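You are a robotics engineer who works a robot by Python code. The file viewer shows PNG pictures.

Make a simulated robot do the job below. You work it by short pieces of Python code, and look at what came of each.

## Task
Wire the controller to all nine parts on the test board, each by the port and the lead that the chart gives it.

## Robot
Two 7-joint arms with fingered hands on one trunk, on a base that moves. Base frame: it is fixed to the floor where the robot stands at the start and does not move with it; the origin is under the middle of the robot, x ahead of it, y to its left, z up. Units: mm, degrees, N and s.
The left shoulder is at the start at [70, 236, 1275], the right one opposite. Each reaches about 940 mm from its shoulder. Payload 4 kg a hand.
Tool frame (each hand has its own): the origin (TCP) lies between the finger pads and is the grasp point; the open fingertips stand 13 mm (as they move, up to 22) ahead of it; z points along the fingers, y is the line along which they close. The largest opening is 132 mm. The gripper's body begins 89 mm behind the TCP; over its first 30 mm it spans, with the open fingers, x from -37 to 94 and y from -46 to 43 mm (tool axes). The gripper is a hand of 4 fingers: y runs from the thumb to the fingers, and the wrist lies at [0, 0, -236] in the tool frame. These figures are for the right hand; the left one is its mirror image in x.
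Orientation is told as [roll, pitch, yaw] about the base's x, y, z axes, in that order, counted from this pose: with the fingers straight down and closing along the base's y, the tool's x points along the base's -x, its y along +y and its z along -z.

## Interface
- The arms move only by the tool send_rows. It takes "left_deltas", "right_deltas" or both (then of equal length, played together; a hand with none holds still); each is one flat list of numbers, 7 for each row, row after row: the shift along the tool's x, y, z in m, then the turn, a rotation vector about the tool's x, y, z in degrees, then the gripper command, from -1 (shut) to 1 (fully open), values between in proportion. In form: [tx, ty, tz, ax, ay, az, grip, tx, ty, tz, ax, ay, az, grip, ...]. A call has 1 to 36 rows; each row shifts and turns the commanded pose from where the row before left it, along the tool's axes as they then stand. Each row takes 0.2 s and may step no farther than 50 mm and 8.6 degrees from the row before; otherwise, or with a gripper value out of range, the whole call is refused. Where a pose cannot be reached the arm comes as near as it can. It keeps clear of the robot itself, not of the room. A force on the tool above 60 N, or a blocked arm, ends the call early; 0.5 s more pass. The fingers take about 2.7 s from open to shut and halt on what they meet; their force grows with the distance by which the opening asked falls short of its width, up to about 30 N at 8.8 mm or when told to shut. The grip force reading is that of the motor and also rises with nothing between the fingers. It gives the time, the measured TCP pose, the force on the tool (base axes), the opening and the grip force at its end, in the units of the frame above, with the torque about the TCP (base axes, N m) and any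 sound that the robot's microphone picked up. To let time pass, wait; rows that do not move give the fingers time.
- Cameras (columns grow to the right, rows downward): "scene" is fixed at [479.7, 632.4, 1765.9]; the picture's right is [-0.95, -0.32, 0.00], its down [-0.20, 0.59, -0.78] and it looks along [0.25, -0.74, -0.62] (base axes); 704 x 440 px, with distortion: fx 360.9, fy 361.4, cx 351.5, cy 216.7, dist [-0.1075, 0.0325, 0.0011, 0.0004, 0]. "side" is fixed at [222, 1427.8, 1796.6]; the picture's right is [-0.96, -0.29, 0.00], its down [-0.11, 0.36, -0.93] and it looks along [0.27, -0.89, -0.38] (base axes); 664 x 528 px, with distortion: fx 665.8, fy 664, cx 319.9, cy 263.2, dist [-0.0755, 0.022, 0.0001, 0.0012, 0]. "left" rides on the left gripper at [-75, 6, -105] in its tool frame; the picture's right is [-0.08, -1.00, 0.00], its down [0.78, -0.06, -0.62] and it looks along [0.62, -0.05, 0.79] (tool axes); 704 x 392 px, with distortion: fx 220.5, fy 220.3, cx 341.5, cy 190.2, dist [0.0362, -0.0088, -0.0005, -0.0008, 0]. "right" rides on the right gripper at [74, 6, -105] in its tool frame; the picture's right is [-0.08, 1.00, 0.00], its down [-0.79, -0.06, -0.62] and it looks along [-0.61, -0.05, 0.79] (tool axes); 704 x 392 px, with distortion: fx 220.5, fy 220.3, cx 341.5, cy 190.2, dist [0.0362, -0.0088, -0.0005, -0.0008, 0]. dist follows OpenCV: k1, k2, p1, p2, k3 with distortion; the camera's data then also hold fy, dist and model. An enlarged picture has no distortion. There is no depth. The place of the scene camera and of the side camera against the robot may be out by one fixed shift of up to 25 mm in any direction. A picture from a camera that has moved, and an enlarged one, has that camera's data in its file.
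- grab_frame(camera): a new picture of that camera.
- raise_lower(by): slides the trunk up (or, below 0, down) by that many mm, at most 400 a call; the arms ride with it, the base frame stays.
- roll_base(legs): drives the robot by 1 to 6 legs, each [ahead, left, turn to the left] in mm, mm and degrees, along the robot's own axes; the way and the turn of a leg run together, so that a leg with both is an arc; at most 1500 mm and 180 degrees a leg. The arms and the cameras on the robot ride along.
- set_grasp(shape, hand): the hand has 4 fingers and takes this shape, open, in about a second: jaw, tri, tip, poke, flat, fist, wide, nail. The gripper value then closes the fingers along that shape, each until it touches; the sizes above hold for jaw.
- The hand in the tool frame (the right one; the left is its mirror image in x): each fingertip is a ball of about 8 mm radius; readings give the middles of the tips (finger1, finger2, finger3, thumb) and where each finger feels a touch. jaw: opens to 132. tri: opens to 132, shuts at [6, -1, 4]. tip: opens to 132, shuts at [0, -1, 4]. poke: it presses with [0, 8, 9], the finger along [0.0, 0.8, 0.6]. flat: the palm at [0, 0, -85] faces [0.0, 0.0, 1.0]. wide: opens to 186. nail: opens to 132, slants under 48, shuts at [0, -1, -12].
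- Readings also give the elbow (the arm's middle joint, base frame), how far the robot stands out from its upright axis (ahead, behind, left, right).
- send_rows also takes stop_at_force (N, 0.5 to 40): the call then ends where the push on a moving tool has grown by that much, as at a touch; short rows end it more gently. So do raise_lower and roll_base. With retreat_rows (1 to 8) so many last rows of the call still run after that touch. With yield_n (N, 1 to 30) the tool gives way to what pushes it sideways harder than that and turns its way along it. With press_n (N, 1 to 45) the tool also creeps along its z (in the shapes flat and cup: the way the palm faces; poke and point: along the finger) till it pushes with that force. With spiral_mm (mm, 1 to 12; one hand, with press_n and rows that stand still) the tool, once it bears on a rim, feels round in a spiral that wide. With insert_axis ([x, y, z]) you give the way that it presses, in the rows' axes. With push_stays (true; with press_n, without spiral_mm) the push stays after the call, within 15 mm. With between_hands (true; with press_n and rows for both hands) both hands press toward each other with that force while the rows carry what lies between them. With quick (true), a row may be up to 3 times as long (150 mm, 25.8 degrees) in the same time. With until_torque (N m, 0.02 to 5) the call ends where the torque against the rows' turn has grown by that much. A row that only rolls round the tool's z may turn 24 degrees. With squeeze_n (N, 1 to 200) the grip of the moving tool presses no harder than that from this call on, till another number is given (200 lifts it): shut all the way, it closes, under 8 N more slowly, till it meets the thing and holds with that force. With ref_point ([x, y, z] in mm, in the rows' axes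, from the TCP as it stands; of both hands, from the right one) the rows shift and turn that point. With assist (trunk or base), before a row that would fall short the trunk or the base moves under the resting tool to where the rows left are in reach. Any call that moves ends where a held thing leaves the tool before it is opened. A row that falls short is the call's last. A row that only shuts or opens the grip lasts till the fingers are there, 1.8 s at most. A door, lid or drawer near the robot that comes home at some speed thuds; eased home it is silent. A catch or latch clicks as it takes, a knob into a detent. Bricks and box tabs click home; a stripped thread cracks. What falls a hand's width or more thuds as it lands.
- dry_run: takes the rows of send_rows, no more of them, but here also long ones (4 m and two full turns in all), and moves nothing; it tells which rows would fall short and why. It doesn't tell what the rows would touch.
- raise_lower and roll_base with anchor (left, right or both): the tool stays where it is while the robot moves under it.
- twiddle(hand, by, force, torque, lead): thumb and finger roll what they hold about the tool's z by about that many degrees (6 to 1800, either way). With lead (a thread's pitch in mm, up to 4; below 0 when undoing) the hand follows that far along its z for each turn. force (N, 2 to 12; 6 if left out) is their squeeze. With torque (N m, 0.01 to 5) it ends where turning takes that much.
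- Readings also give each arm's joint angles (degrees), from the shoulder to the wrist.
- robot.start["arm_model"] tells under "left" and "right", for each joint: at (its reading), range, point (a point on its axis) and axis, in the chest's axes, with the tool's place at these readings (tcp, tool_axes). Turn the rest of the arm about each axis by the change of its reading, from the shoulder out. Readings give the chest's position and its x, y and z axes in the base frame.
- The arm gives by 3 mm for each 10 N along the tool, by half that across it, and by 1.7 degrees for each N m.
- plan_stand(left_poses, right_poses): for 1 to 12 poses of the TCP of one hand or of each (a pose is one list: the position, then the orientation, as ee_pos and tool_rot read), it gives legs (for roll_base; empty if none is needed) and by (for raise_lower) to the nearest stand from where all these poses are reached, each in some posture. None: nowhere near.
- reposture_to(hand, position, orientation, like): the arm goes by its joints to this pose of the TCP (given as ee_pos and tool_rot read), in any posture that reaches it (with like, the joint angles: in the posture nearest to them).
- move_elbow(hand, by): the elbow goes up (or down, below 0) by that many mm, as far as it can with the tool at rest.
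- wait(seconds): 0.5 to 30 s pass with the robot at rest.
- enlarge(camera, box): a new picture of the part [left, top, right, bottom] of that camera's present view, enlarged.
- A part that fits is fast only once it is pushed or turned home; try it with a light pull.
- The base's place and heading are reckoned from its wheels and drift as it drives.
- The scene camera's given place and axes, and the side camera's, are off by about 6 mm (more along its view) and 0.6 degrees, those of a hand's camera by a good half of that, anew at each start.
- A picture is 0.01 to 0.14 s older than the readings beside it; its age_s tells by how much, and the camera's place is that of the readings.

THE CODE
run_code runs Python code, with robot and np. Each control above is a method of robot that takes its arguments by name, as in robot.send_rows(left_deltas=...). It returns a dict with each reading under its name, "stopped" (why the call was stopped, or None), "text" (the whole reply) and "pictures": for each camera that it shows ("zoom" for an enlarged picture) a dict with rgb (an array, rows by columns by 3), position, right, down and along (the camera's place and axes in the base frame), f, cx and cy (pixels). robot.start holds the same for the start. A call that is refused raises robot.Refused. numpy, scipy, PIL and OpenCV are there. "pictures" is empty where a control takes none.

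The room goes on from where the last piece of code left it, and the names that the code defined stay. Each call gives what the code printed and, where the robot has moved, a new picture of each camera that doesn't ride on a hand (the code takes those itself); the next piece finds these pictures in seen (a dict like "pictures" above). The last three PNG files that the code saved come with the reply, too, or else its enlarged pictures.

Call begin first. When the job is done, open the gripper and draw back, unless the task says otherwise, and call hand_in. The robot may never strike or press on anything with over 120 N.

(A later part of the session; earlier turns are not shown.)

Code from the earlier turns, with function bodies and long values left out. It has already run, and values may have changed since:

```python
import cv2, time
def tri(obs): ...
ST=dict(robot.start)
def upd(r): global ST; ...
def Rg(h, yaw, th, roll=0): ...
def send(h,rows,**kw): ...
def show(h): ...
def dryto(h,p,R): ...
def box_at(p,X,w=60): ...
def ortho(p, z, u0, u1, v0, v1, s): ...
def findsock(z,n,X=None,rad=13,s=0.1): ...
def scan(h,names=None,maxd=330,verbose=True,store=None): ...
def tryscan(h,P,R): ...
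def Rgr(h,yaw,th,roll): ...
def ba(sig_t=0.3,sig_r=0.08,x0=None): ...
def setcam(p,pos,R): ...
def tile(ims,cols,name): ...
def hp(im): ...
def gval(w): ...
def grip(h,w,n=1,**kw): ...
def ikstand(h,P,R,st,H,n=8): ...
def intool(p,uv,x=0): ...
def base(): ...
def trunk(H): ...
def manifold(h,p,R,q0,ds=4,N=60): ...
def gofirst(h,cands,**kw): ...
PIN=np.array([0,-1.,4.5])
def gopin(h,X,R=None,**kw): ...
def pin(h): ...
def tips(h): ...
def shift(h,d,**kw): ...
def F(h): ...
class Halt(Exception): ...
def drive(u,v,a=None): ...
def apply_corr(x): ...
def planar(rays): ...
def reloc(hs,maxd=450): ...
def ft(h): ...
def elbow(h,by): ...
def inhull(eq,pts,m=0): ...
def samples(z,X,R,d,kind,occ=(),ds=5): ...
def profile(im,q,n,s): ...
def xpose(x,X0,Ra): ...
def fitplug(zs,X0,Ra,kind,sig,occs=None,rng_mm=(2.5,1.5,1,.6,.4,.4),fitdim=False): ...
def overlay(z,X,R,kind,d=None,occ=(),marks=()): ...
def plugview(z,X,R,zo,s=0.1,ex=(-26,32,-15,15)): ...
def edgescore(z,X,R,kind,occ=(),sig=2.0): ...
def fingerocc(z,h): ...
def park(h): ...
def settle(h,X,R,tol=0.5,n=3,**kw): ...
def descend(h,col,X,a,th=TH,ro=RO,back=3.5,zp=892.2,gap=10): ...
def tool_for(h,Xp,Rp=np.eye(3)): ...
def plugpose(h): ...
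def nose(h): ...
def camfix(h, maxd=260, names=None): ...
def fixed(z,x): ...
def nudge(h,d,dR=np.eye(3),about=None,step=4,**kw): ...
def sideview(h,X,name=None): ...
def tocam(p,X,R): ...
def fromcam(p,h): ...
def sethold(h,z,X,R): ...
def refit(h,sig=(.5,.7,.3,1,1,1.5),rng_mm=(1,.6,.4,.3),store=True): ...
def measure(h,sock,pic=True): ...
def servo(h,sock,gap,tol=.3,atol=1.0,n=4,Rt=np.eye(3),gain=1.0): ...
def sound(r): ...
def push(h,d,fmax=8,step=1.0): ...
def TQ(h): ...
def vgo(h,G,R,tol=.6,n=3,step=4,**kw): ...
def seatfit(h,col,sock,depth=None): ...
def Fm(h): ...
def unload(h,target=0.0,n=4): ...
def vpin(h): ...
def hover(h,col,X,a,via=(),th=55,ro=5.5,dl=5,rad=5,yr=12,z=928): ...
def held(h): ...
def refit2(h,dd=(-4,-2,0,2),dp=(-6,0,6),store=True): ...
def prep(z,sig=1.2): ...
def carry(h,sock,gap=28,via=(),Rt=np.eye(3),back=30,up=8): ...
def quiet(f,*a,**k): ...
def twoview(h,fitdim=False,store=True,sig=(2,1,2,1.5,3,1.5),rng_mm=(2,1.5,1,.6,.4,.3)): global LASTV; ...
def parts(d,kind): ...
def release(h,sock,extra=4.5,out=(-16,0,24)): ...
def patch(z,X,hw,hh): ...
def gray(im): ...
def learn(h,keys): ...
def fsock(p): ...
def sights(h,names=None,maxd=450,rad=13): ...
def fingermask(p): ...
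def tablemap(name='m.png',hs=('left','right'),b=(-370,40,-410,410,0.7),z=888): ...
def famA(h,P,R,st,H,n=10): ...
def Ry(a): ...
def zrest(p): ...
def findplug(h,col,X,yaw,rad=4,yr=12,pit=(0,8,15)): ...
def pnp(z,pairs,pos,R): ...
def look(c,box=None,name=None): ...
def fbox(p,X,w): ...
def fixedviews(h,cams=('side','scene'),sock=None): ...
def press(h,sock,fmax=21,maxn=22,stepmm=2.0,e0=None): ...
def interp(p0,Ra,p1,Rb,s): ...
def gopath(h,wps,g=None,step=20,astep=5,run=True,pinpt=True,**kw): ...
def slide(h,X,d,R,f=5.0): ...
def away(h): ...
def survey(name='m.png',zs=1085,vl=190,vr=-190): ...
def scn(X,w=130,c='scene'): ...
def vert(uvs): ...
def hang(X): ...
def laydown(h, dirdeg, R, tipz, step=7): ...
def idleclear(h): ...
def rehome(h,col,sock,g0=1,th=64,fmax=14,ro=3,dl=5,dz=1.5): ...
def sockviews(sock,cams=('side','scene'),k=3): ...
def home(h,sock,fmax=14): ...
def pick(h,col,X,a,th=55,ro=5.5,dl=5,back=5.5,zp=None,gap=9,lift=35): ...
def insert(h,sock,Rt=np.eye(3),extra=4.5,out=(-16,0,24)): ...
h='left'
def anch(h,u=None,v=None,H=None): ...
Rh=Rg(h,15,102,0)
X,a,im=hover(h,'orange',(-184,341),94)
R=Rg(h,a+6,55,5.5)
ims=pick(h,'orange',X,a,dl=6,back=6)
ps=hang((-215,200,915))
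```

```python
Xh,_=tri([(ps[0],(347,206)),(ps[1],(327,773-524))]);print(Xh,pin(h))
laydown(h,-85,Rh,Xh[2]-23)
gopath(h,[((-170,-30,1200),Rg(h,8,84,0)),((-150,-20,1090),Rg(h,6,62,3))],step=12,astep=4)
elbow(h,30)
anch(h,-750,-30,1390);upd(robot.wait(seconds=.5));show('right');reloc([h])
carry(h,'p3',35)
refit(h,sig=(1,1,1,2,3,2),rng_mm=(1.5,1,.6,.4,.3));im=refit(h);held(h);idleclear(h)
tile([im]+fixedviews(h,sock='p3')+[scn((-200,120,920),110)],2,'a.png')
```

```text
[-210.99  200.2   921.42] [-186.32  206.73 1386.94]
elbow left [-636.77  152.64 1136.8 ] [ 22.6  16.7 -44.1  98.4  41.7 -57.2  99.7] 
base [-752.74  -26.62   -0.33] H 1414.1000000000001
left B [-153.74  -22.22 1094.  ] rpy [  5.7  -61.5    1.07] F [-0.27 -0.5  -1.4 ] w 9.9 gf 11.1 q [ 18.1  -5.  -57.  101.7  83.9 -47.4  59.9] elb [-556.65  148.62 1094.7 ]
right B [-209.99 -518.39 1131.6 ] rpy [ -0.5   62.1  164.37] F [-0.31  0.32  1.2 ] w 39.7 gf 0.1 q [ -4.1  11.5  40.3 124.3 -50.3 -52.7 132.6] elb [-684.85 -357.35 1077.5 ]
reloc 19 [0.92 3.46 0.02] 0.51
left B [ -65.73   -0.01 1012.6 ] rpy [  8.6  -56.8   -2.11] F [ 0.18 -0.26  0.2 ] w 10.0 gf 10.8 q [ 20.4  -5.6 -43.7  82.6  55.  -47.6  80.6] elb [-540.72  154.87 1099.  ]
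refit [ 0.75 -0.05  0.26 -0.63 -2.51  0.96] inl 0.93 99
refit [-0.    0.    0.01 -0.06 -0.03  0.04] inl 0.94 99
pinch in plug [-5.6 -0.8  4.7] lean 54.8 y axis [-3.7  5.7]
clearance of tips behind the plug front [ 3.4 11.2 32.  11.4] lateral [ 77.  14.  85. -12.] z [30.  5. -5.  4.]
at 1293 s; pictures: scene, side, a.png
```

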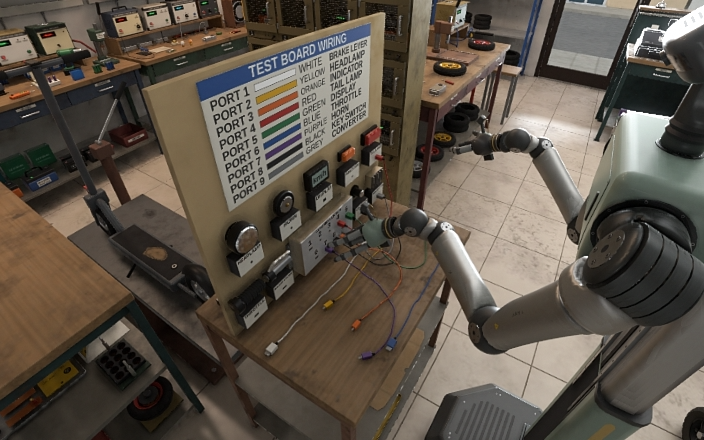

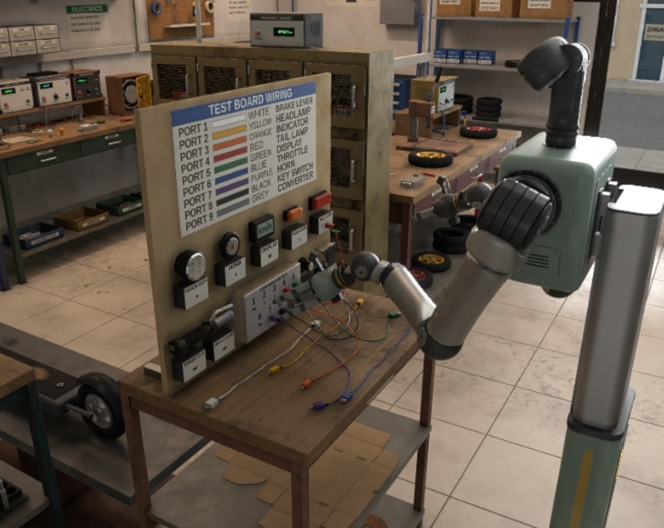

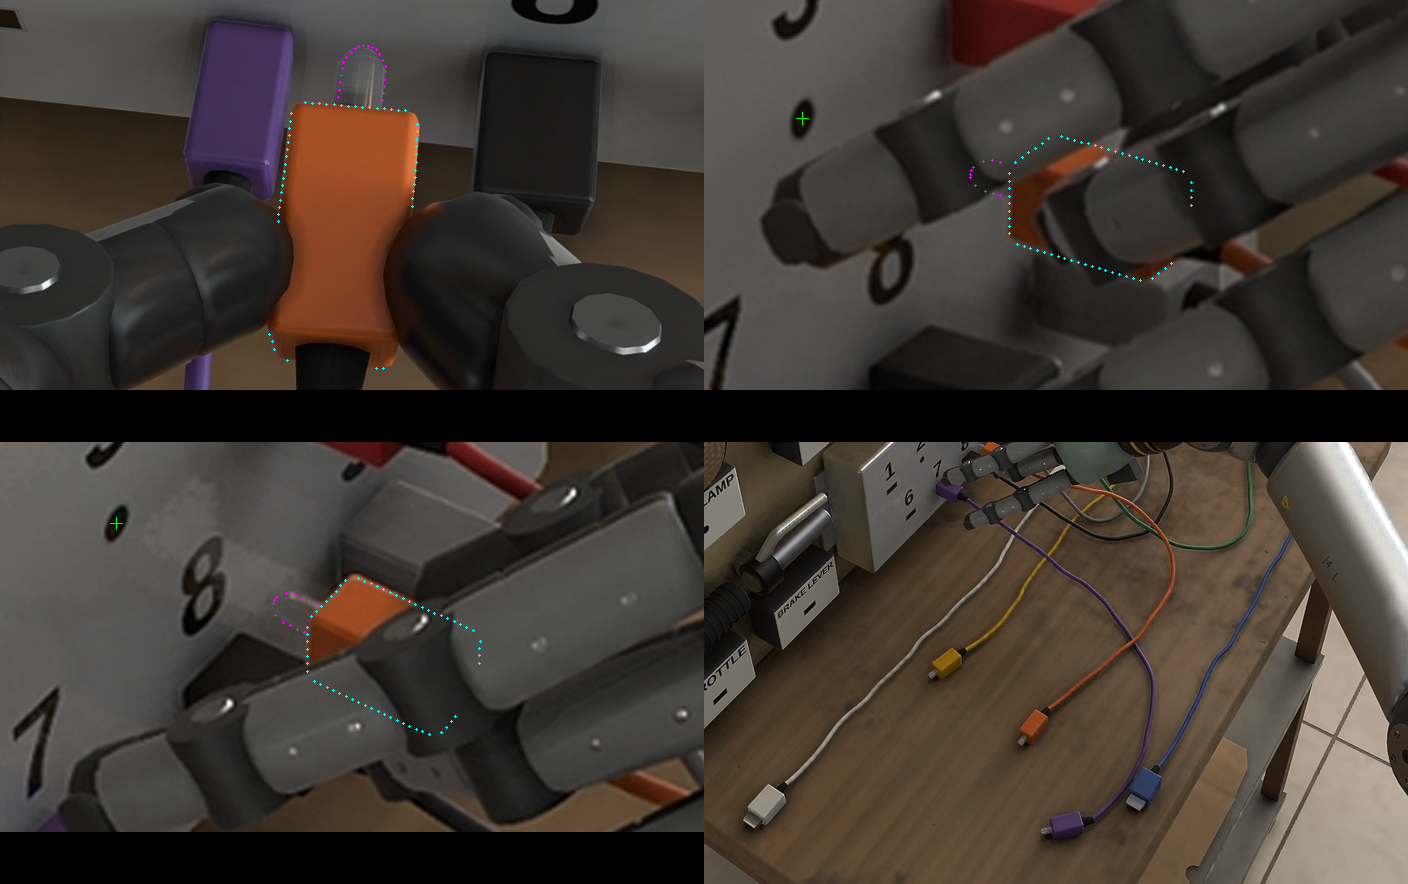

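```python
insert(h,'p3')
```

```text
tip [-33.15   0.6   -1.08] rpy [-0.7 -2.3  1.4] F [ 0.2 -0.3  0.2] fix [-0.4  1.2  0.1] 12
 tip [-11.73  -0.05  -0.46] rpy [-0.1 -0.3 -0. ] F [ 0.5  0.3 -0.1] fix [1.  1.3 0.6] 12
 tip [-11.73  -0.05  -0.46] rpy [-0.1 -0.3 -0. ] F [ 0.5  0.3 -0.1] fix [1.  1.3 0.6] 12
 tip [-5.22  0.03 -0.22] rpy [-0.1 -0.3 -0.1] F [-0.9  0.   0.1] fix [ 0.8  0.7 -0. ] 13
 tip [-3.88  0.15  0.07] rpy [-0.1 -0.3 -0.1] F [0.5 0.7 0.4] fix [-0.5 -0.   0.2] 13
 tip [-3.21 -0.12 -0.02] rpy [-0.2 -0.3 -0.1] F [ 0.7 -0.1 -0.7] fix [-0.5  0.1  0.1] 12
 0 d -1.1/10 v -0.1 z -0.1 F [-0.1 -0.1 -0.5] Tz -0.01  
 1 d 0.6/10 v 0.3 z 0.5 F [0.5 0.5 0.5] Tz -0.01  
 2 d 2.7/10 v 0.4 z -0.5 F [-1.   1.4 -0.7] Tz 0.02  
 3 d 3.6/10 v 0.3 z 0.1 F [-3.1  1.2 -0.3] Tz 0.05  
 4 d 4.5/10 v 0.0 z -0.3 F [-5.   2.4  0.1] Tz 0.08  
 5 d 6.1/10 v 0.0 z -0.1 F [-8.1  2.   0.8] Tz 0.04  
 6 d 6.9/10 v -0.2 z -0.4 F [-10.1   2.2   0.9] Tz 0.07  
 7 d 7.8/10 v -0.0 z -0.5 F [-12.3   1.2   1.3] Tz 0.04  
 8 d 11.3/10 v 0.2 z -1.1 F [-12.    3.3   0.1] Tz 0.0 ['heard: snap'] 
 pull [ 4.1  1.4 -0.7] depth 9.6
  home d 11.3 [-10.2   1.   -0.2]  
  home d 11.6 [-13.3   1.1   0.9]  
  home d 12.0 [-17.    1.5   0.5]  
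 open (17.1, 0.0) [-0.7 -0.2  0.3]
 gap orange p3 0.1
SNAP True
at 1331 s; pictures: scene, side, a.png
```

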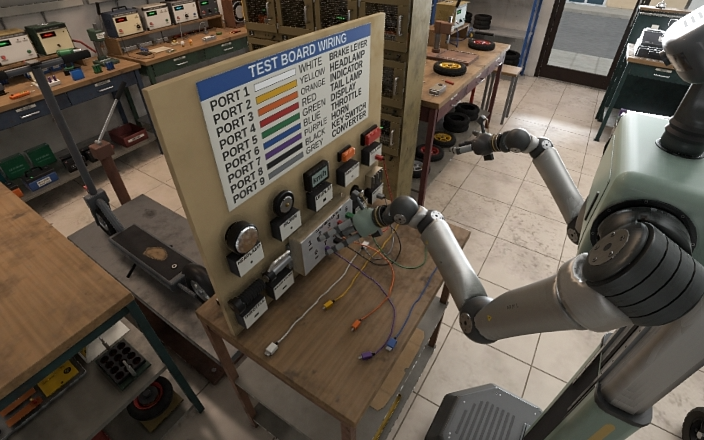

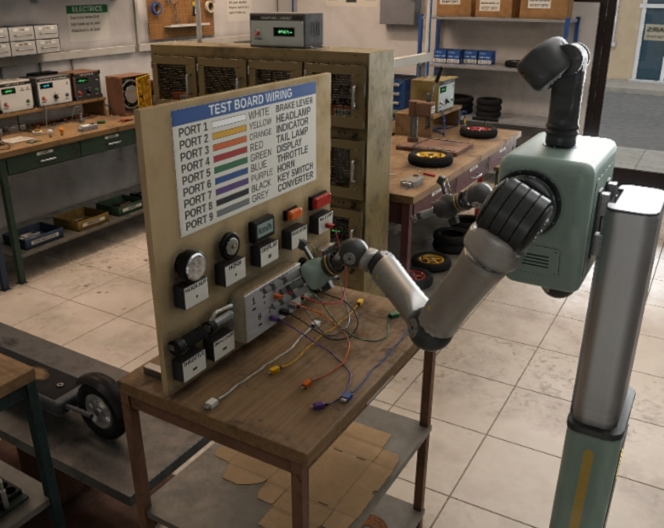

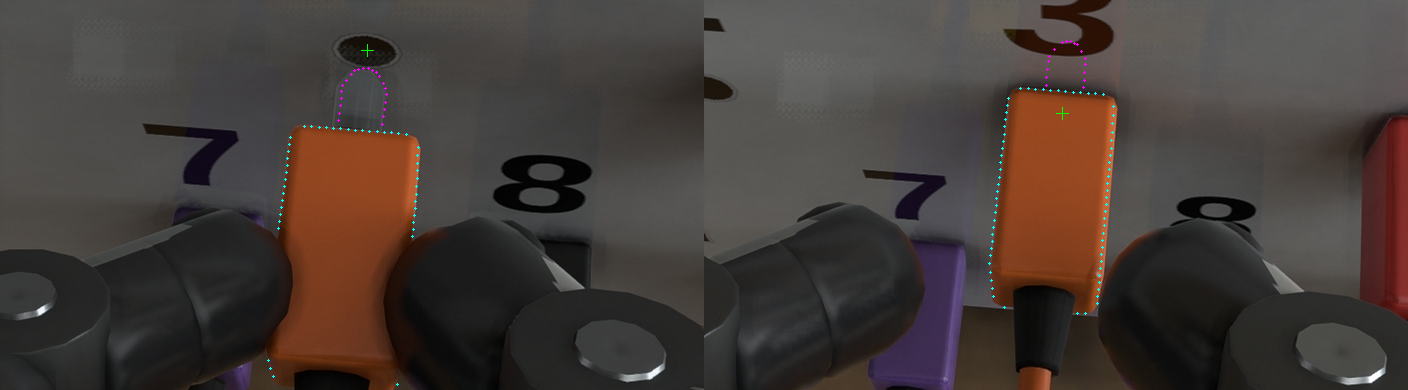

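```python
HUE={'orange':(6,15,150),'yellow':(17,30,150),'purple':(125,150,70),'blue':(100,122,100),'green':(50,85,70)}
def coarse(col,X0,a0,r=45):
    p=look('scene');z=look('scene',fbox(p,(X0[0],X0[1],889),56));b=(X0[0]-r,X0[0]+r,X0[1]-r,X0[1]+r,.3);o=ortho(z,891,*b)
    hsv=cv2.cvtColor(np.ascontiguousarray(o),cv2.COLOR_RGB2HSV).astype(int)
    if col=='white': m=(hsv[...,1]<50)&(hsv[...,2]>130)
    else: lo,hi,s=HUE[col];m=(hsv[...,0]>=lo)&(hsv[...,0]<=hi)&(hsv[...,1]>s)
    m=cv2.morphologyEx(m.astype(np.uint8),cv2.MORPH_OPEN,cv2.getStructuringElement(cv2.MORPH_ELLIPSE,(25,25)))
    n,lab,st,ce=cv2.connectedComponentsWithStats(m);k=1+np.argmax(st[1:,4]);rr,cc=np.nonzero(lab==k);P=np.c_[b[1]-rr*.3,b[3]-cc*.3]
    c=P.mean(0);w,V=np.linalg.eigh(np.cov((P-c).T));a=np.degrees(np.arctan2(V[1,1],V[0,1]));a=a0+(a-a0+90)%180-90
    print('coarse',col,c.round(1),round(a,1),len(P)*.09);return c,a
away(h);grip(h,38,1)
gopath('left',[((-200,200,1120),Rg('left',10,62))],step=35,astep=7)
gopath('left',[((-190,520,1110),Rg('left',15,62))],step=35,astep=7)
trunk(1370)
c,a0=coarse('orange',(-205,172),90)
h='right'
X,a,im=hover(h,'orange',c,a0,via=[((-230,-200,1090),Rg(h,30,62)),((-215,90,1020),Rg(h,75,58,5))],rad=6.25,yr=16)
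show(h);tile([im,scn((-205,172,900),80)],1,'a.png')
```

```text
coarse orange [-212.6  176. ] 95.4 496.44
orange at [-209.76  174.14  890.56] yaw 87.2 pitch 4.4 inl 0.97
right B [-209.08  174.05  932.6 ] rpy [  9.5   54.7  -81.81] F [0.1  0.03 0.6 ] w 40.0 gf 0.0 q [ 32.6  -3.2 -30.3  63.9 -64.3 -24.8  94.5] elb [-472.39 -227.79 1094.2 ]
at 1345 s; pictures: scene, side, a.png
```

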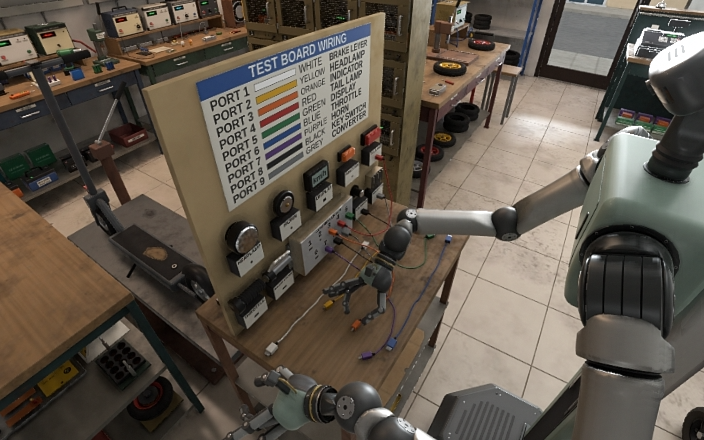

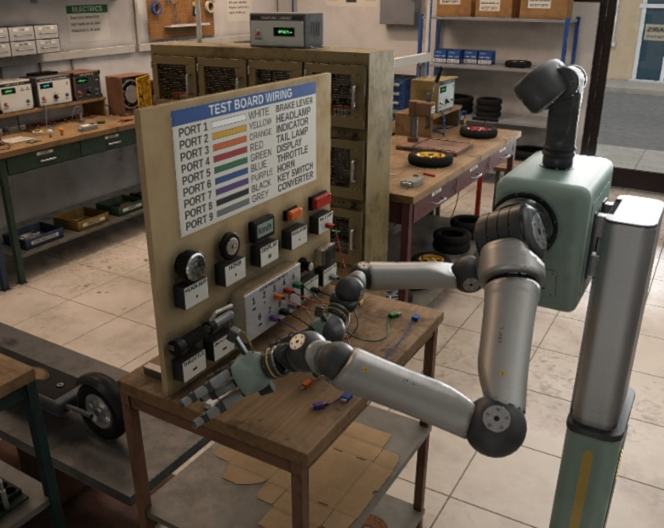

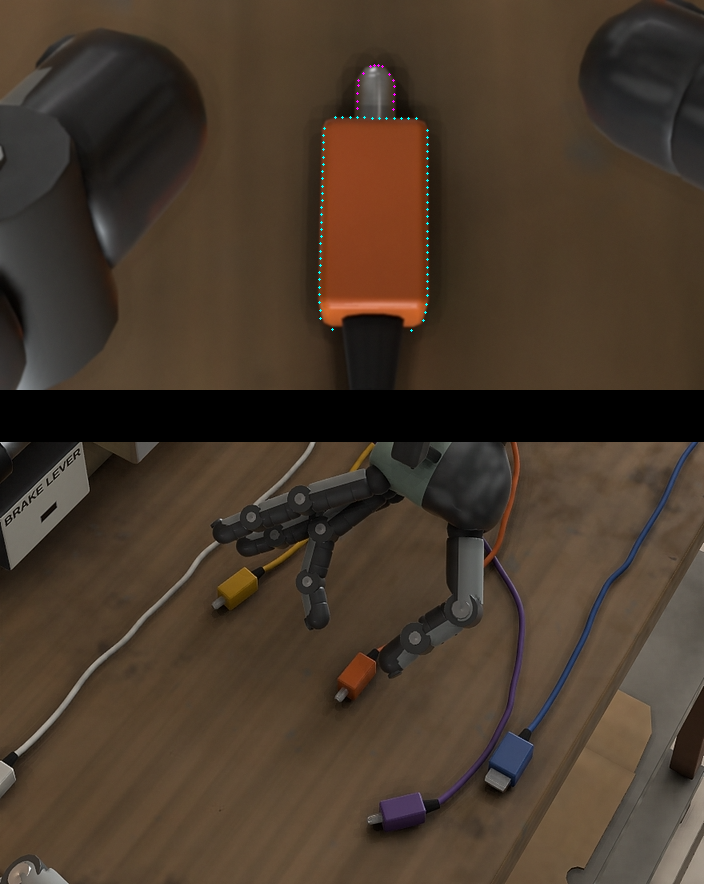

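```python
ims=pick(h,'orange',X,a,th=49,ro=7,dl=3,back=4.5)
gopath(h,[((-215,120,1020),Rg(h,75,60,3))],step=15,astep=5)
trunk(1460)
carry(h,'indicator',35,via=[((-200,-40,1150),Rg(h,30,60,2)),((-150,-140,1150),Rg(h,0,55,3))])
refit(h,sig=(1,1,1,2,3,2),rng_mm=(1.5,1,.6,.4,.3));im=refit(h);held(h);idleclear(h);camfix(h)
tile([im]+fixedviews(h,sock='indicator')+[scn((-120,-50,980),120)],2,'a.png')
```

```text
STOPPED stopped in row 1 (right hand): the force on the tool changed by as much as was asked; the commanded pose now lies on the row's line, as far along as the tool got
pin err [ 0.58 -0.65  0.53] tips z [932.46 895.44 899.57 891.16] F [-0.03  0.1   1.2 ]
orange at [-211.44  176.54  889.89] yaw 87.0 pitch 4.2 inl 1.0
pinch will be [-7.7 -2.4  3.1]
orange at [-211.59  175.84  889.08] yaw 87.0 pitch 4.1 inl 1.0
pinch will be [-3.9 -1.8  4.2] [ 0.71 -0.62  2.6 ]
(12.2, 10.9) [None, [0.2, 6.0, 4.2], None, [-0.2, -7.9, 3.2]]
refit [-0.38 -1.15 -0.29 -0.72 -0.39 -0.11] inl 0.91 108
refit [-0.    0.   -0.03 -0.13 -0.29 -0.01] inl 0.91 108
pinch in plug [-2.9 -0.7  3.3] lean 52.1 y axis [-3.2  6. ]
right B [ -53.01 -146.53 1133.9 ] rpy [   9.3    51.7  -175.51] F [-0.18  0.26 -0.1 ] w 12.3 gf 10.9 q [ 27.   11.1 -41.9  98.5  44.3 -71.1  87.4] elb [-507.81 -305.95 1162.8 ]
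refit [ 0.46 -0.47 -0.17  0.64 -0.86  1.78] inl 0.93 100
refit [ 0.02  0.01 -0.02  0.16 -0.04  0.  ] inl 0.92 100
pinch in plug [-3.3 -0.1  3.5] lean 51.0 y axis [-4.8  6.9]
clearance of tips behind the plug front [ 0.4  8.5 29.6  9.6] lateral [-74. -12. -78.  15.] z [29.  4. -7.  2.]
camfix ['display', 'indicator', 'dp4', 'dp5', 'displayR', 'indicatorL', 'indicatorR', 'tailL', 'tailR'] [-0.52 -0.3  -2.18  0.06  0.03  0.  ] res 0.2
at 1365 s; pictures: scene, side, a.png
```

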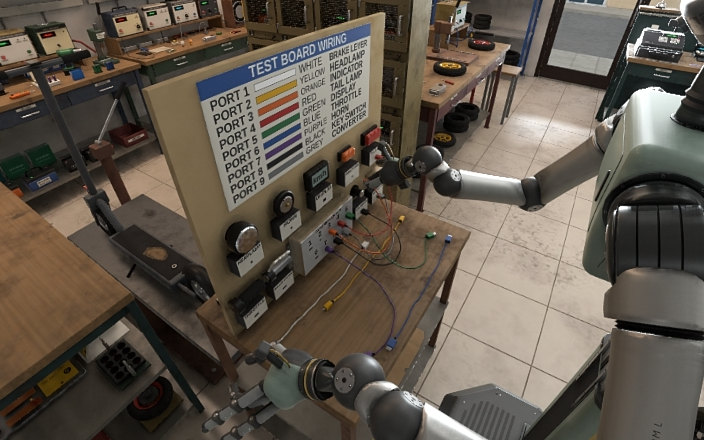

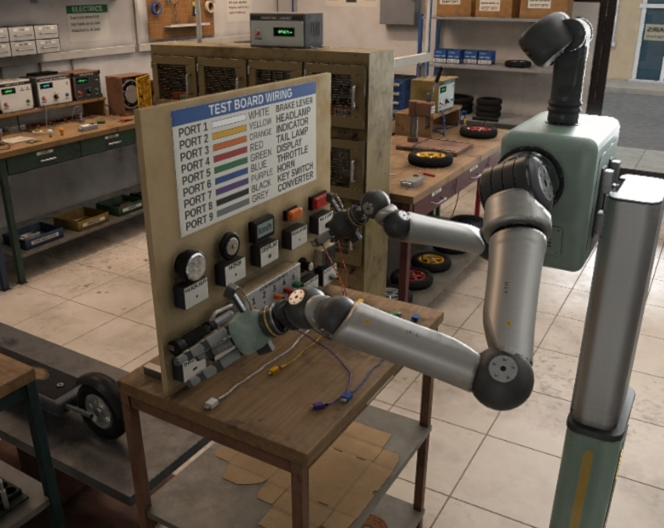

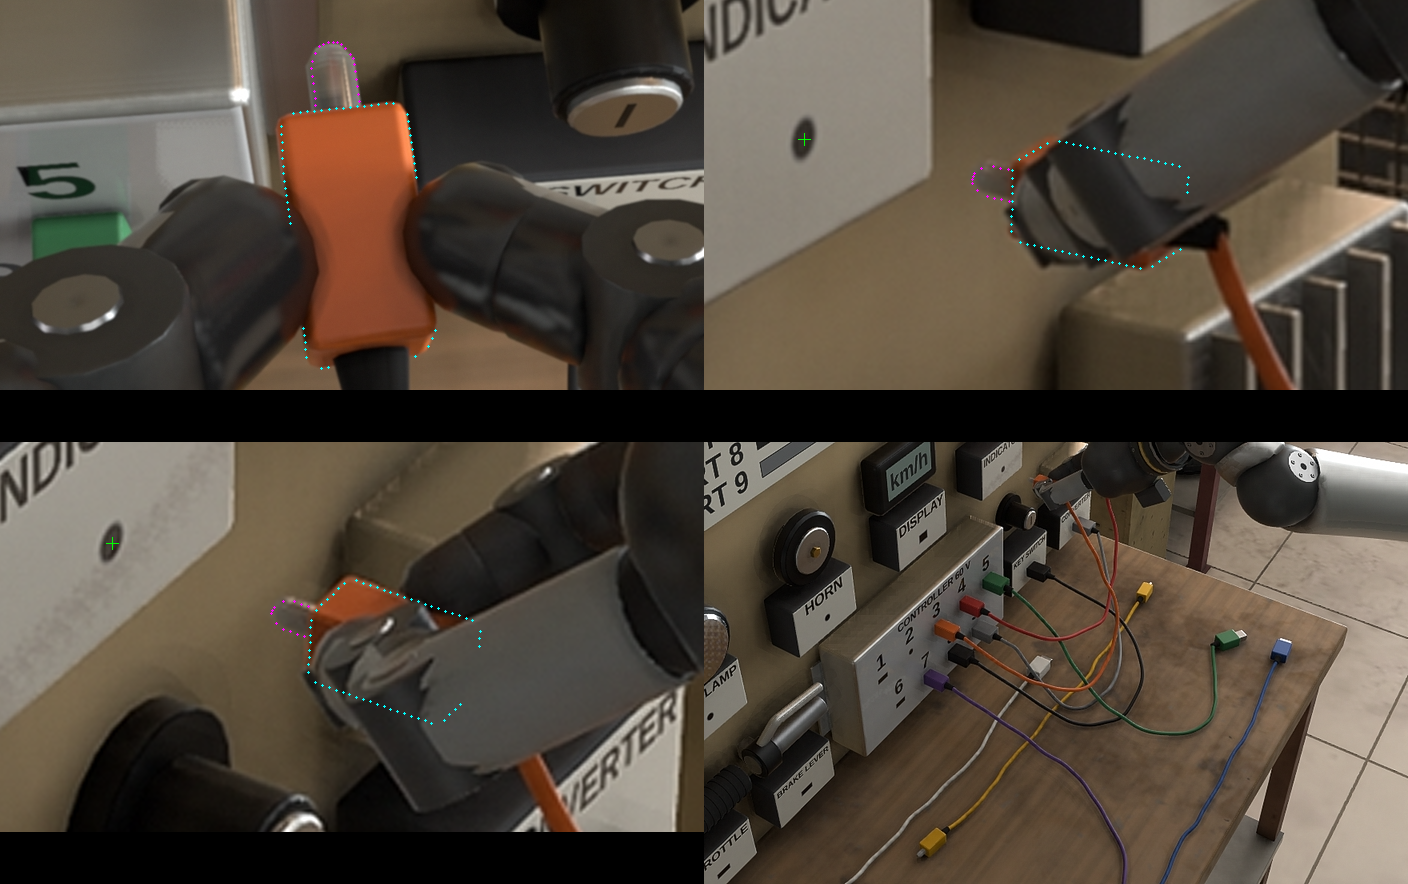

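```python
insert(h,'indicator')
```

```text
tip [-35.6    3.9    1.01] rpy [ 1.1 -1.   2.1] F [-0.2  0.3 -0.1] fix [-0.5 -0.3 -2.2] 9
 tip [-11.08   0.12   0.31] rpy [ 0.1 -0.2  0. ] F [-0.   0.1 -1. ] fix [-0.3 -0.1 -0.5] 6
 tip [-11.08   0.12   0.31] rpy [ 0.1 -0.2  0. ] F [-0.   0.1 -1. ] fix [-0.3 -0.1 -0.5] 6
 tip [-5.4  -0.27  0.15] rpy [ 0.1 -0.2  0. ] F [ 0.4 -0.3  0. ] fix [ 0.3 -1.4 -1.6] 6
 tip [-3.53 -0.47 -0.19] rpy [-0.1 -0.1  0. ] F [-0.5  0.   0.1] fix [-0.2 -0.4 -0.7] 6
 0 d -1.3/10 v -0.7 z -0.4 F [ 0.2 -0.  -1.6] Tz 0.01  
 1 d 0.8/10 v 0.1 z -0.5 F [-0.7  0.5 -1. ] Tz -0.02  
 2 d 1.8/10 v -0.3 z -0.0 F [-2.2  0.7 -0.1] Tz 0.0  
 3 d 3.7/10 v 0.1 z 0.2 F [-2.1  0.1  0. ] Tz -0.03  
 4 d 5.0/10 v 0.1 z -0.3 F [-5.4  0.1  0.7] Tz 0.02  
 5 d 5.7/10 v 0.3 z 0.1 F [-6.1 -0.5  0.7] Tz 0.0  
 6 d 6.6/10 v 0.1 z 0.1 F [-9.3  0.4  1.9] Tz 0.02  
 7 d 7.7/10 v 0.3 z -0.3 F [-11.6   0.    2.1] Tz 0.0  
 8 d 11.4/10 v 0.1 z -0.6 F [-9.5 -0.7  1.3] Tz 0.03 ['heard: snap'] 
 pull [3.6 1.4 0.6] depth 9.6
  home d 11.3 [-12.9   0.9   1.1]  
  home d 11.7 [-16.8   1.1  -0.2]  
 open (18.2, 0.1) [ 1.2  1.  -0.6]
 gap orange indicator 0.2
SNAP True
at 1402 s; pictures: scene, side, a.png
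```

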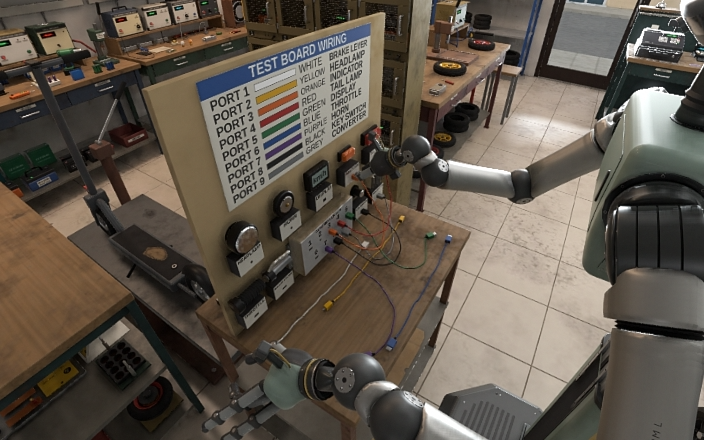

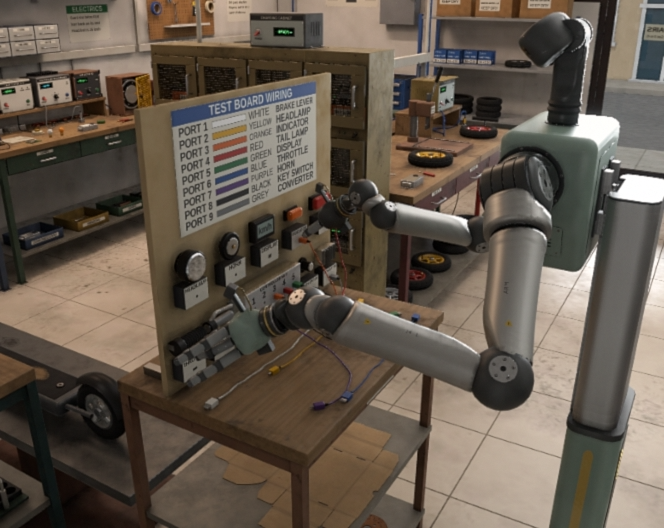

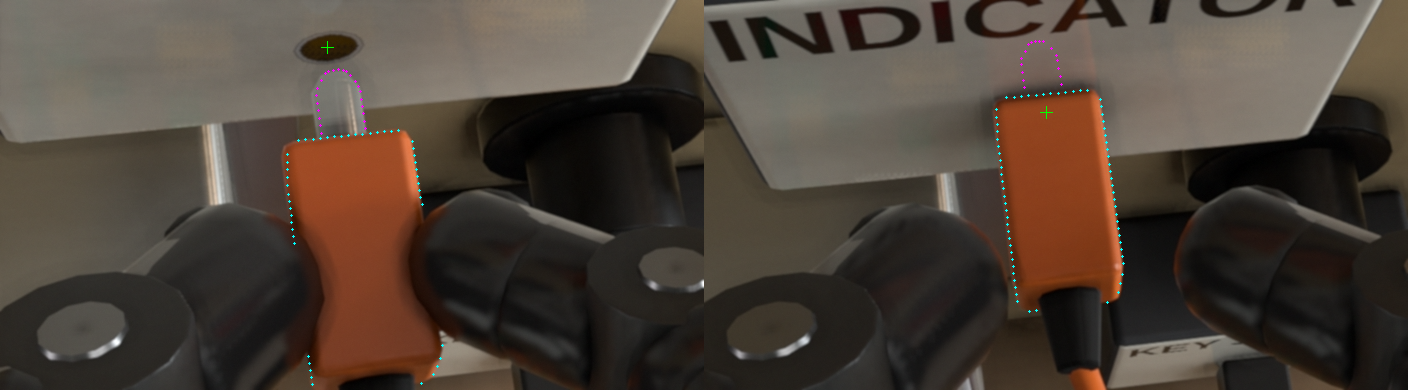

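```python
away('right');grip('right',38,1)
gopath('right',[((-200,-500,1190),Rg('right',-15,62))],step=35,astep=7)
trunk(1370)
h='left';c,a0=coarse('yellow',(-102,157),85)
grip(h,41,1)
gopath(h,[((-150,260,1010),Rg(h,20,58,3)),((c[0]-8,c[1]-3,935),Rg(h,a0-62,50,6))],step=25,astep=6);upd(robot.wait(seconds=.5));show(h)
X,a,im=findplug(h,'yellow',c,a0,rad=6.25,yr=16)
tile([im,scn((-100,160,920),80)],1,'a.png')
```

```text
coarse yellow [-107.7  165.1] 96.5 584.64
left B [-118.73  161.46  936.8 ] rpy [  9.4  -50.    27.29] F [ 0.1   1.39 -0.1 ] w 40.1 gf 0.1 q [ 50.9  21.6 -94.5  84.6  72.6 -97.7 128.4] elb [-423.05  310.47 1157.7 ]
yellow at [-106.68  162.91  888.09] yaw 82.3 pitch 3.2 inl 0.97
at 1417 s; pictures: scene, side, a.png
```

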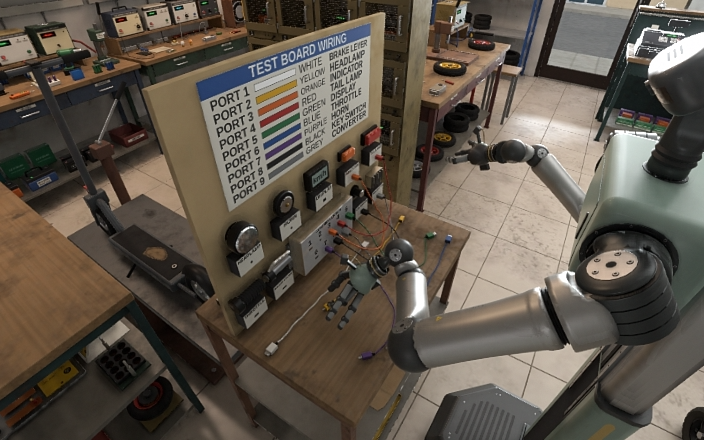

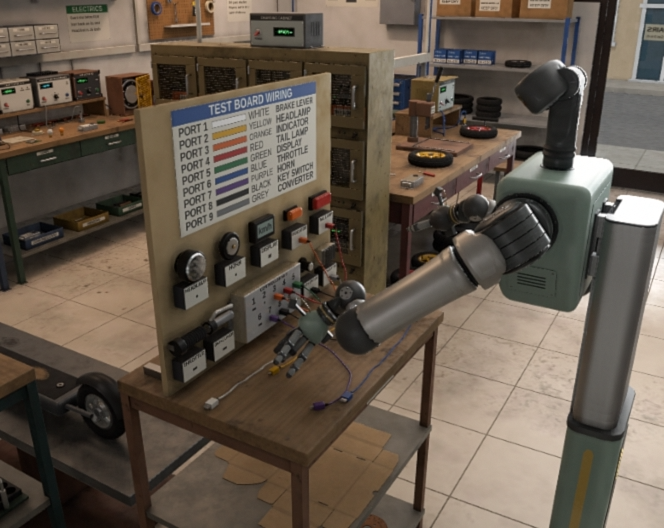

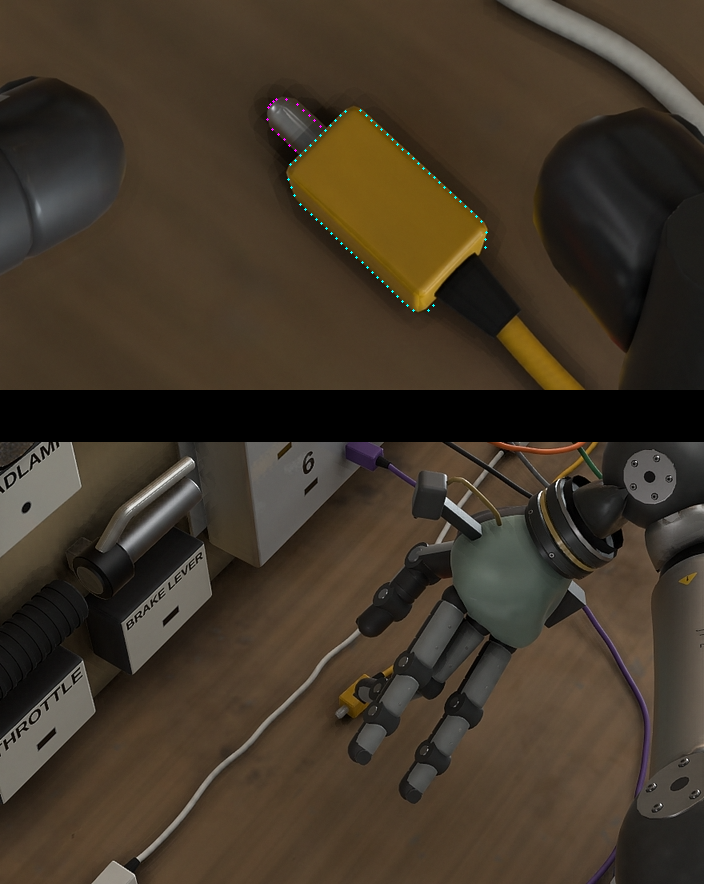

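```python
R=Rg(h,a-61,42,4)
gopath(h,[((X[0],X[1],906),R)],step=8,astep=4);upd(robot.wait(seconds=.5))
X,a,im0=findplug(h,'yellow',X,a,rad=2.5,yr=4,pit=(3,))
r=gopin(h,[X[0],X[1],892.8],R,step=3,check=False,stop_at_force=3);upd(robot.wait(seconds=.5));print(pin(h),F(h))
send(h,[[0,0,0,0,0,0,-1]],squeeze_n=12)
shift(h,[0,0,22],step=8,force=True,check=False);upd(robot.wait(seconds=.5));print(ft(h)[:2],ST[h+'_touch'],F(h))
p=look(h);im=look(h,box_at(p,pin(h),75))['rgb']
if ST[h+'_grip_width']>15:
    gopath(h,[((-125,325,918),Rg(h,18,37,9))],step=7,astep=3);print(ft(h)[:2],F(h))
tile([im,scn((-100,100,920),150)],1,'a.png')
```

```text
yellow at [-104.37  164.19  883.52] yaw 82.1 pitch 3.0 inl 0.91
[-102.27  164.61  893.3 ] [0.52 0.37 0.8 ]
STOPPED stopped in row 3 (left hand): the held thing left the tool; the commanded pose is now the measured one
(0.0, 11.7) [None, [4.0, 2.9, 3.5], None, [4.5, -7.4, -0.4]] [-0.49 -0.46 -0.7 ]
at 1424 s; pictures: scene, side, a.png
```

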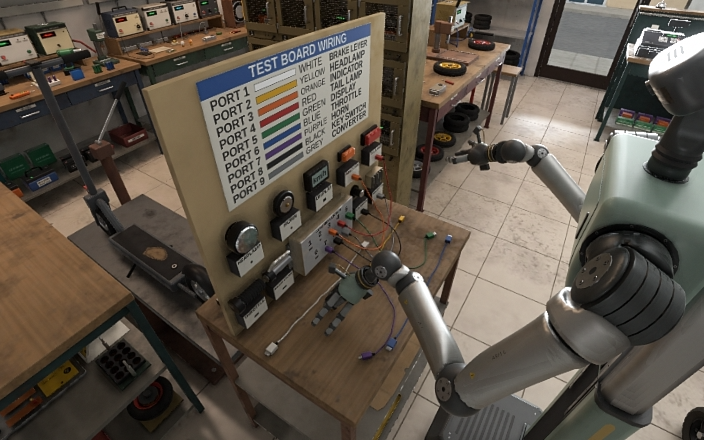

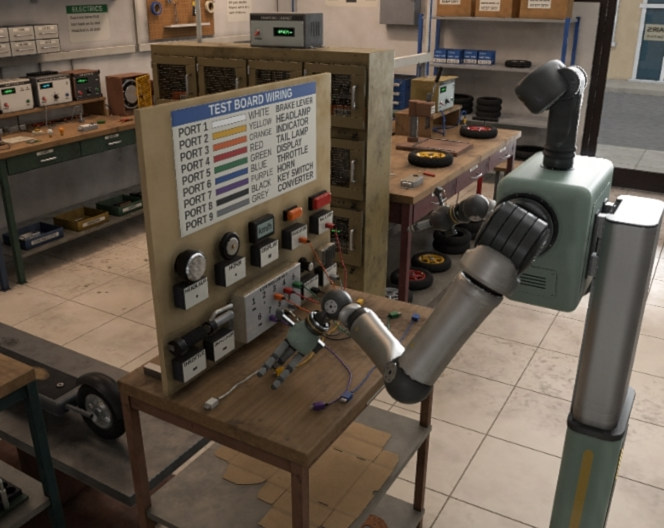

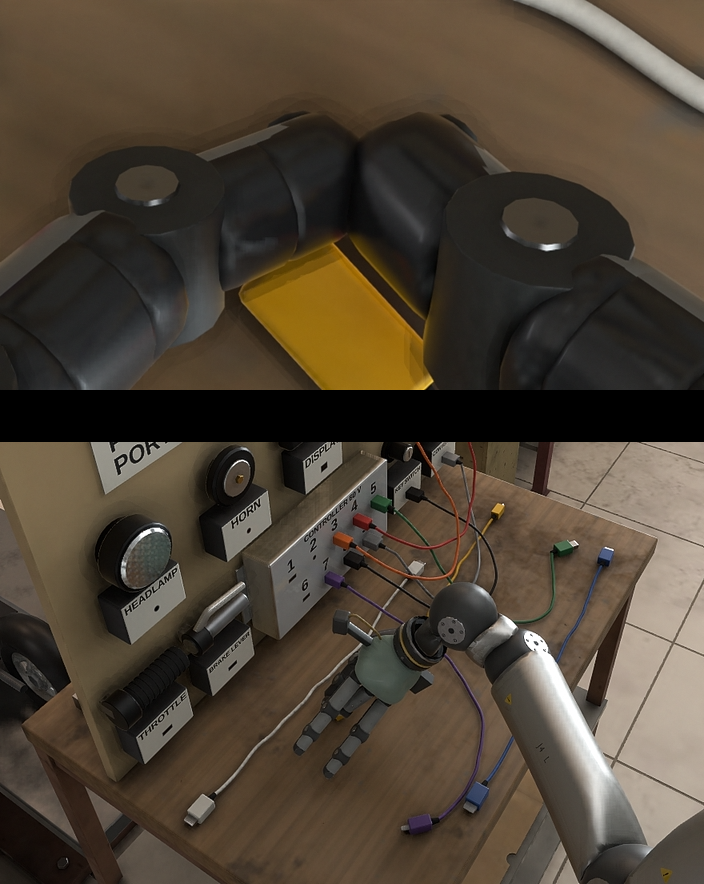

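```python
grip(h,41,2,squeeze_n=200)
gopath(h,[((-118,158,925),R)],step=8,astep=4);upd(robot.wait(seconds=.5));show(h);camfix(h)
X,a,im=findplug(h,'yellow',(-116,158),75,rad=7.5,yr=24,pit=(3,))
tile([im0,im,scn((-110,160,900),60)],1,'a.png')
```

```text
left B [-122.02  157.85  927.6 ] rpy [  5.6  -41.8   17.79] F [-0.35 -0.21  0.  ] w 39.5 gf 0.2 q [ 27.8  21.7 -57.8  94.4  55.7 -81.6 109.6] elb [-507.84  312.31 1081.3 ]
no sockets
yellow at [-121.02  156.82  887.03] yaw 67.1 pitch 3.1 inl 0.95
at 1427 s; pictures: scene, side, a.png
```

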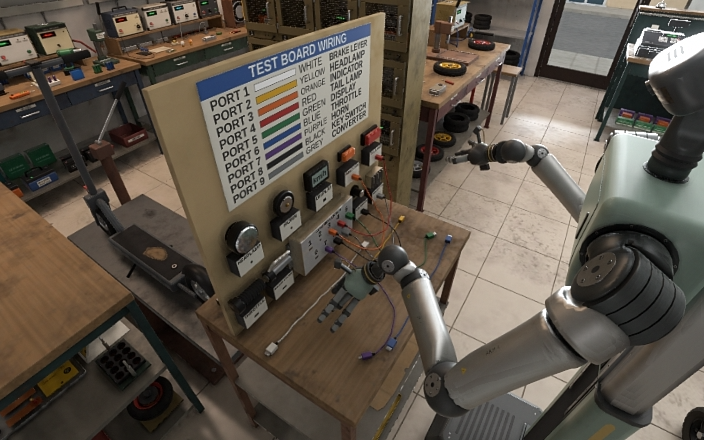

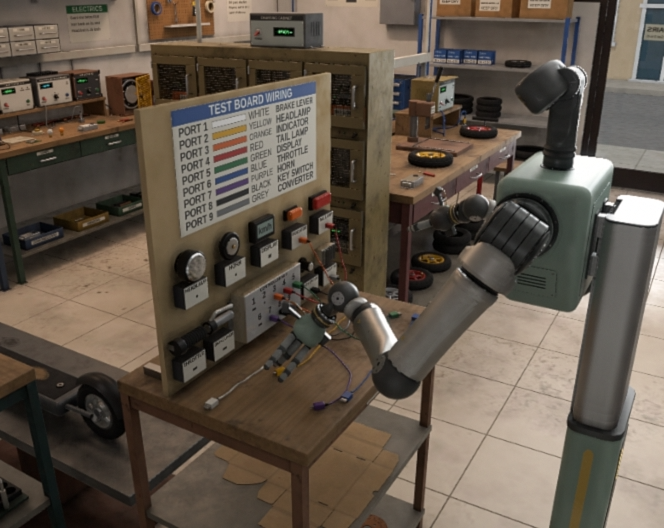

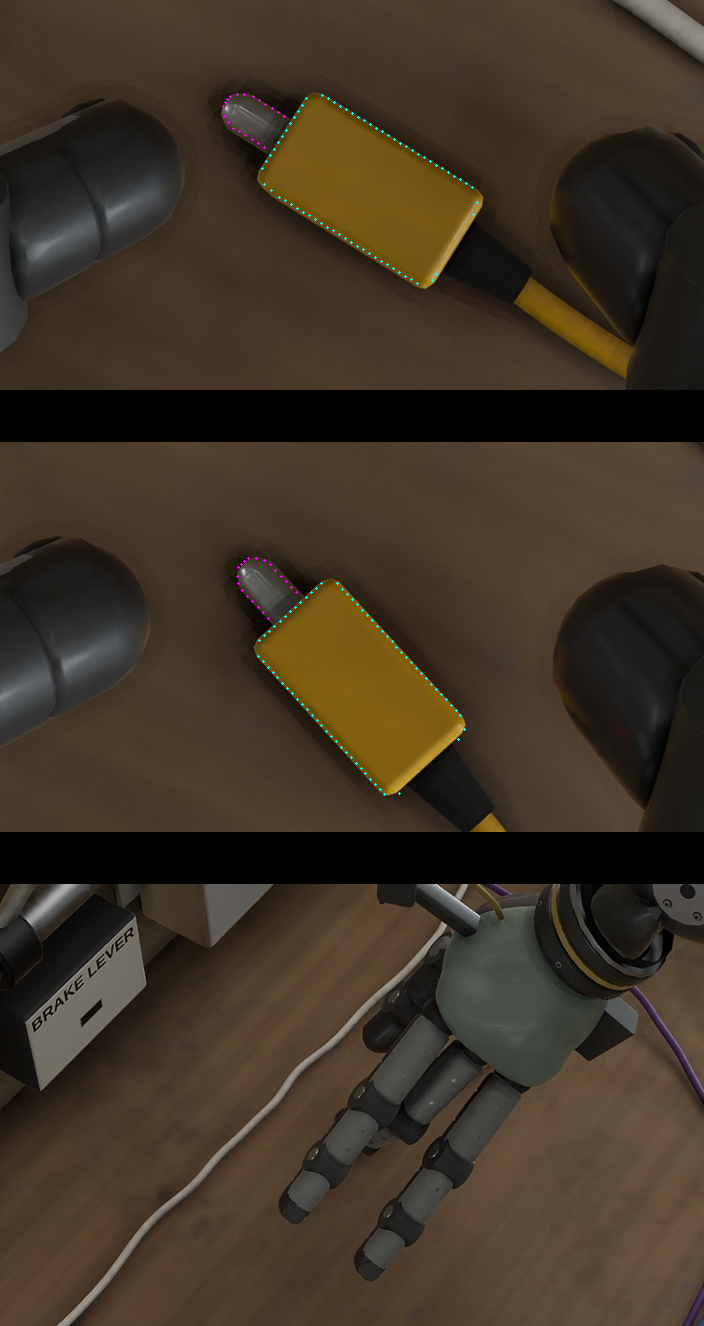

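```python
def atz(h,X,z=889.4):
    c=look(h)['position'];v=X-c;return c+v*(z-c[2])/v[2]
X=atz(h,X);R=Rg(h,a-61,48,4.5)
gopath(h,[((X[0],X[1],906),R)],step=8,astep=4);upd(robot.wait(seconds=.5))
X,a,im0=findplug(h,'yellow',X,a,rad=2.5,yr=4,pit=(3,));X=atz(h,X);print(X,pin(h))
r=gopin(h,[X[0],X[1],892.5],R,step=3,check=False,stop_at_force=3);upd(robot.wait(seconds=.5))
X,a,im1=findplug(h,'yellow',X,a,rad=2.5,yr=4,pit=(3,));print(atz(h,X),pin(h),F(h),tips(h)[:,2])
tile([im0,im1],1,'a.png')
```

```text
yellow at [-121.06  157.66  889.43] yaw 66.8 pitch 3.1 inl 0.96
[-121.05  157.66  889.4 ] [-120.28  157.76  906.13]
yellow at [-121.07  158.36  888.65] yaw 66.7 pitch 3.0 inl 0.98
[-121.23  158.31  889.4 ] [-121.53  158.11  893.13] [ 0.49 -0.58  1.2 ] [929.47 895.39 895.12 891.41]
at 1431 s; pictures: scene, side, a.png
```

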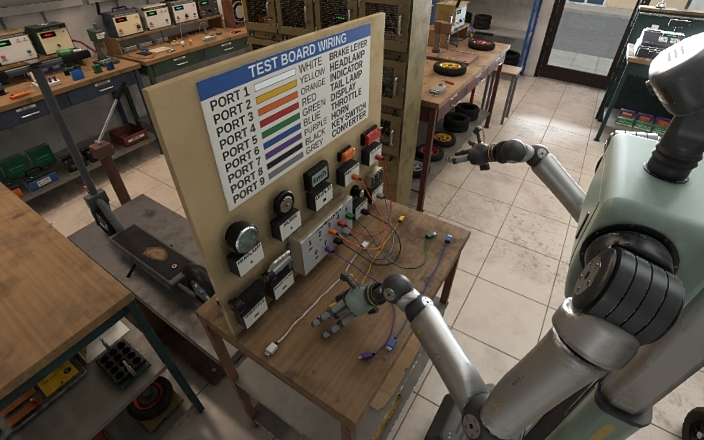

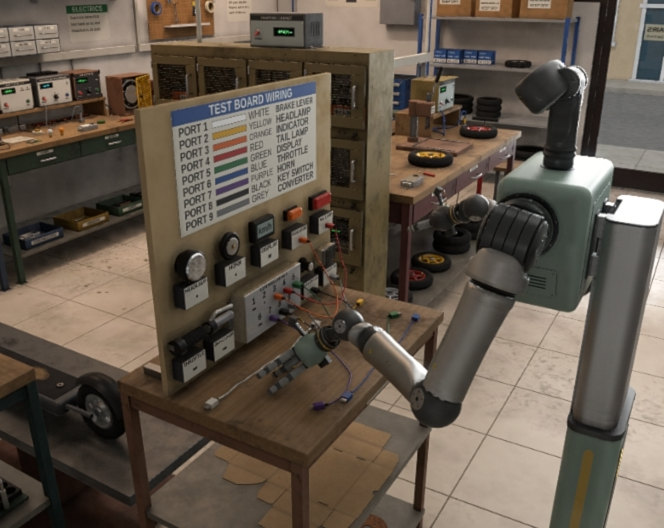

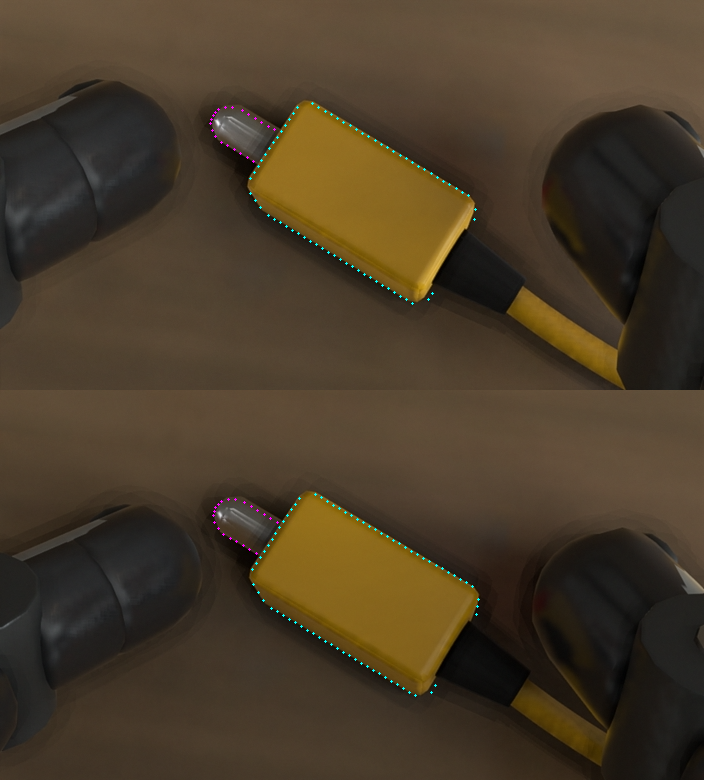

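```python
R=Rg(h,a-61,43,2)
r=gopin(h,[-121.3,158.3,892.0],R,step=3,astep=2,check=False,stop_at_force=3);upd(robot.wait(seconds=.5))
X,a,im1=findplug(h,'yellow',X,a,rad=1.25,yr=4,pit=(3,));X=atz(h,X);print(X,pin(h),F(h),tips(h)[:,2])
if np.abs(X[:2]-pin(h)[:2]).max()>1.2: nudge(h,[X[0]-pin(h)[0],X[1]-pin(h)[1],0])
send(h,[[0,0,0,0,0,0,-1]],squeeze_n=9)
shift(h,[0,0,18],step=8,force=True,check=False);upd(robot.wait(seconds=.5));print(ft(h)[:2],ST[h+'_touch'],F(h))
p=look(h);im=look(h,box_at(p,pin(h),75))['rgb']
tile([im1,im],1,'a.png')
```

```text
yellow at [-120.09  157.68  882.53] yaw 66.5 pitch 3.0 inl 0.96
[-120.99  157.55  889.4 ] [-122.13  158.31  892.65] [0.05 0.54 0.7 ] [924.94 893.82 893.61 891.63]
(26.6, 4.4) [None, [0.2, 15.3, 4.6], None, [0.6, -13.9, 4.2]] [-0.49 -0.46 -0.8 ]
at 1435 s; pictures: scene, side, a.png
```

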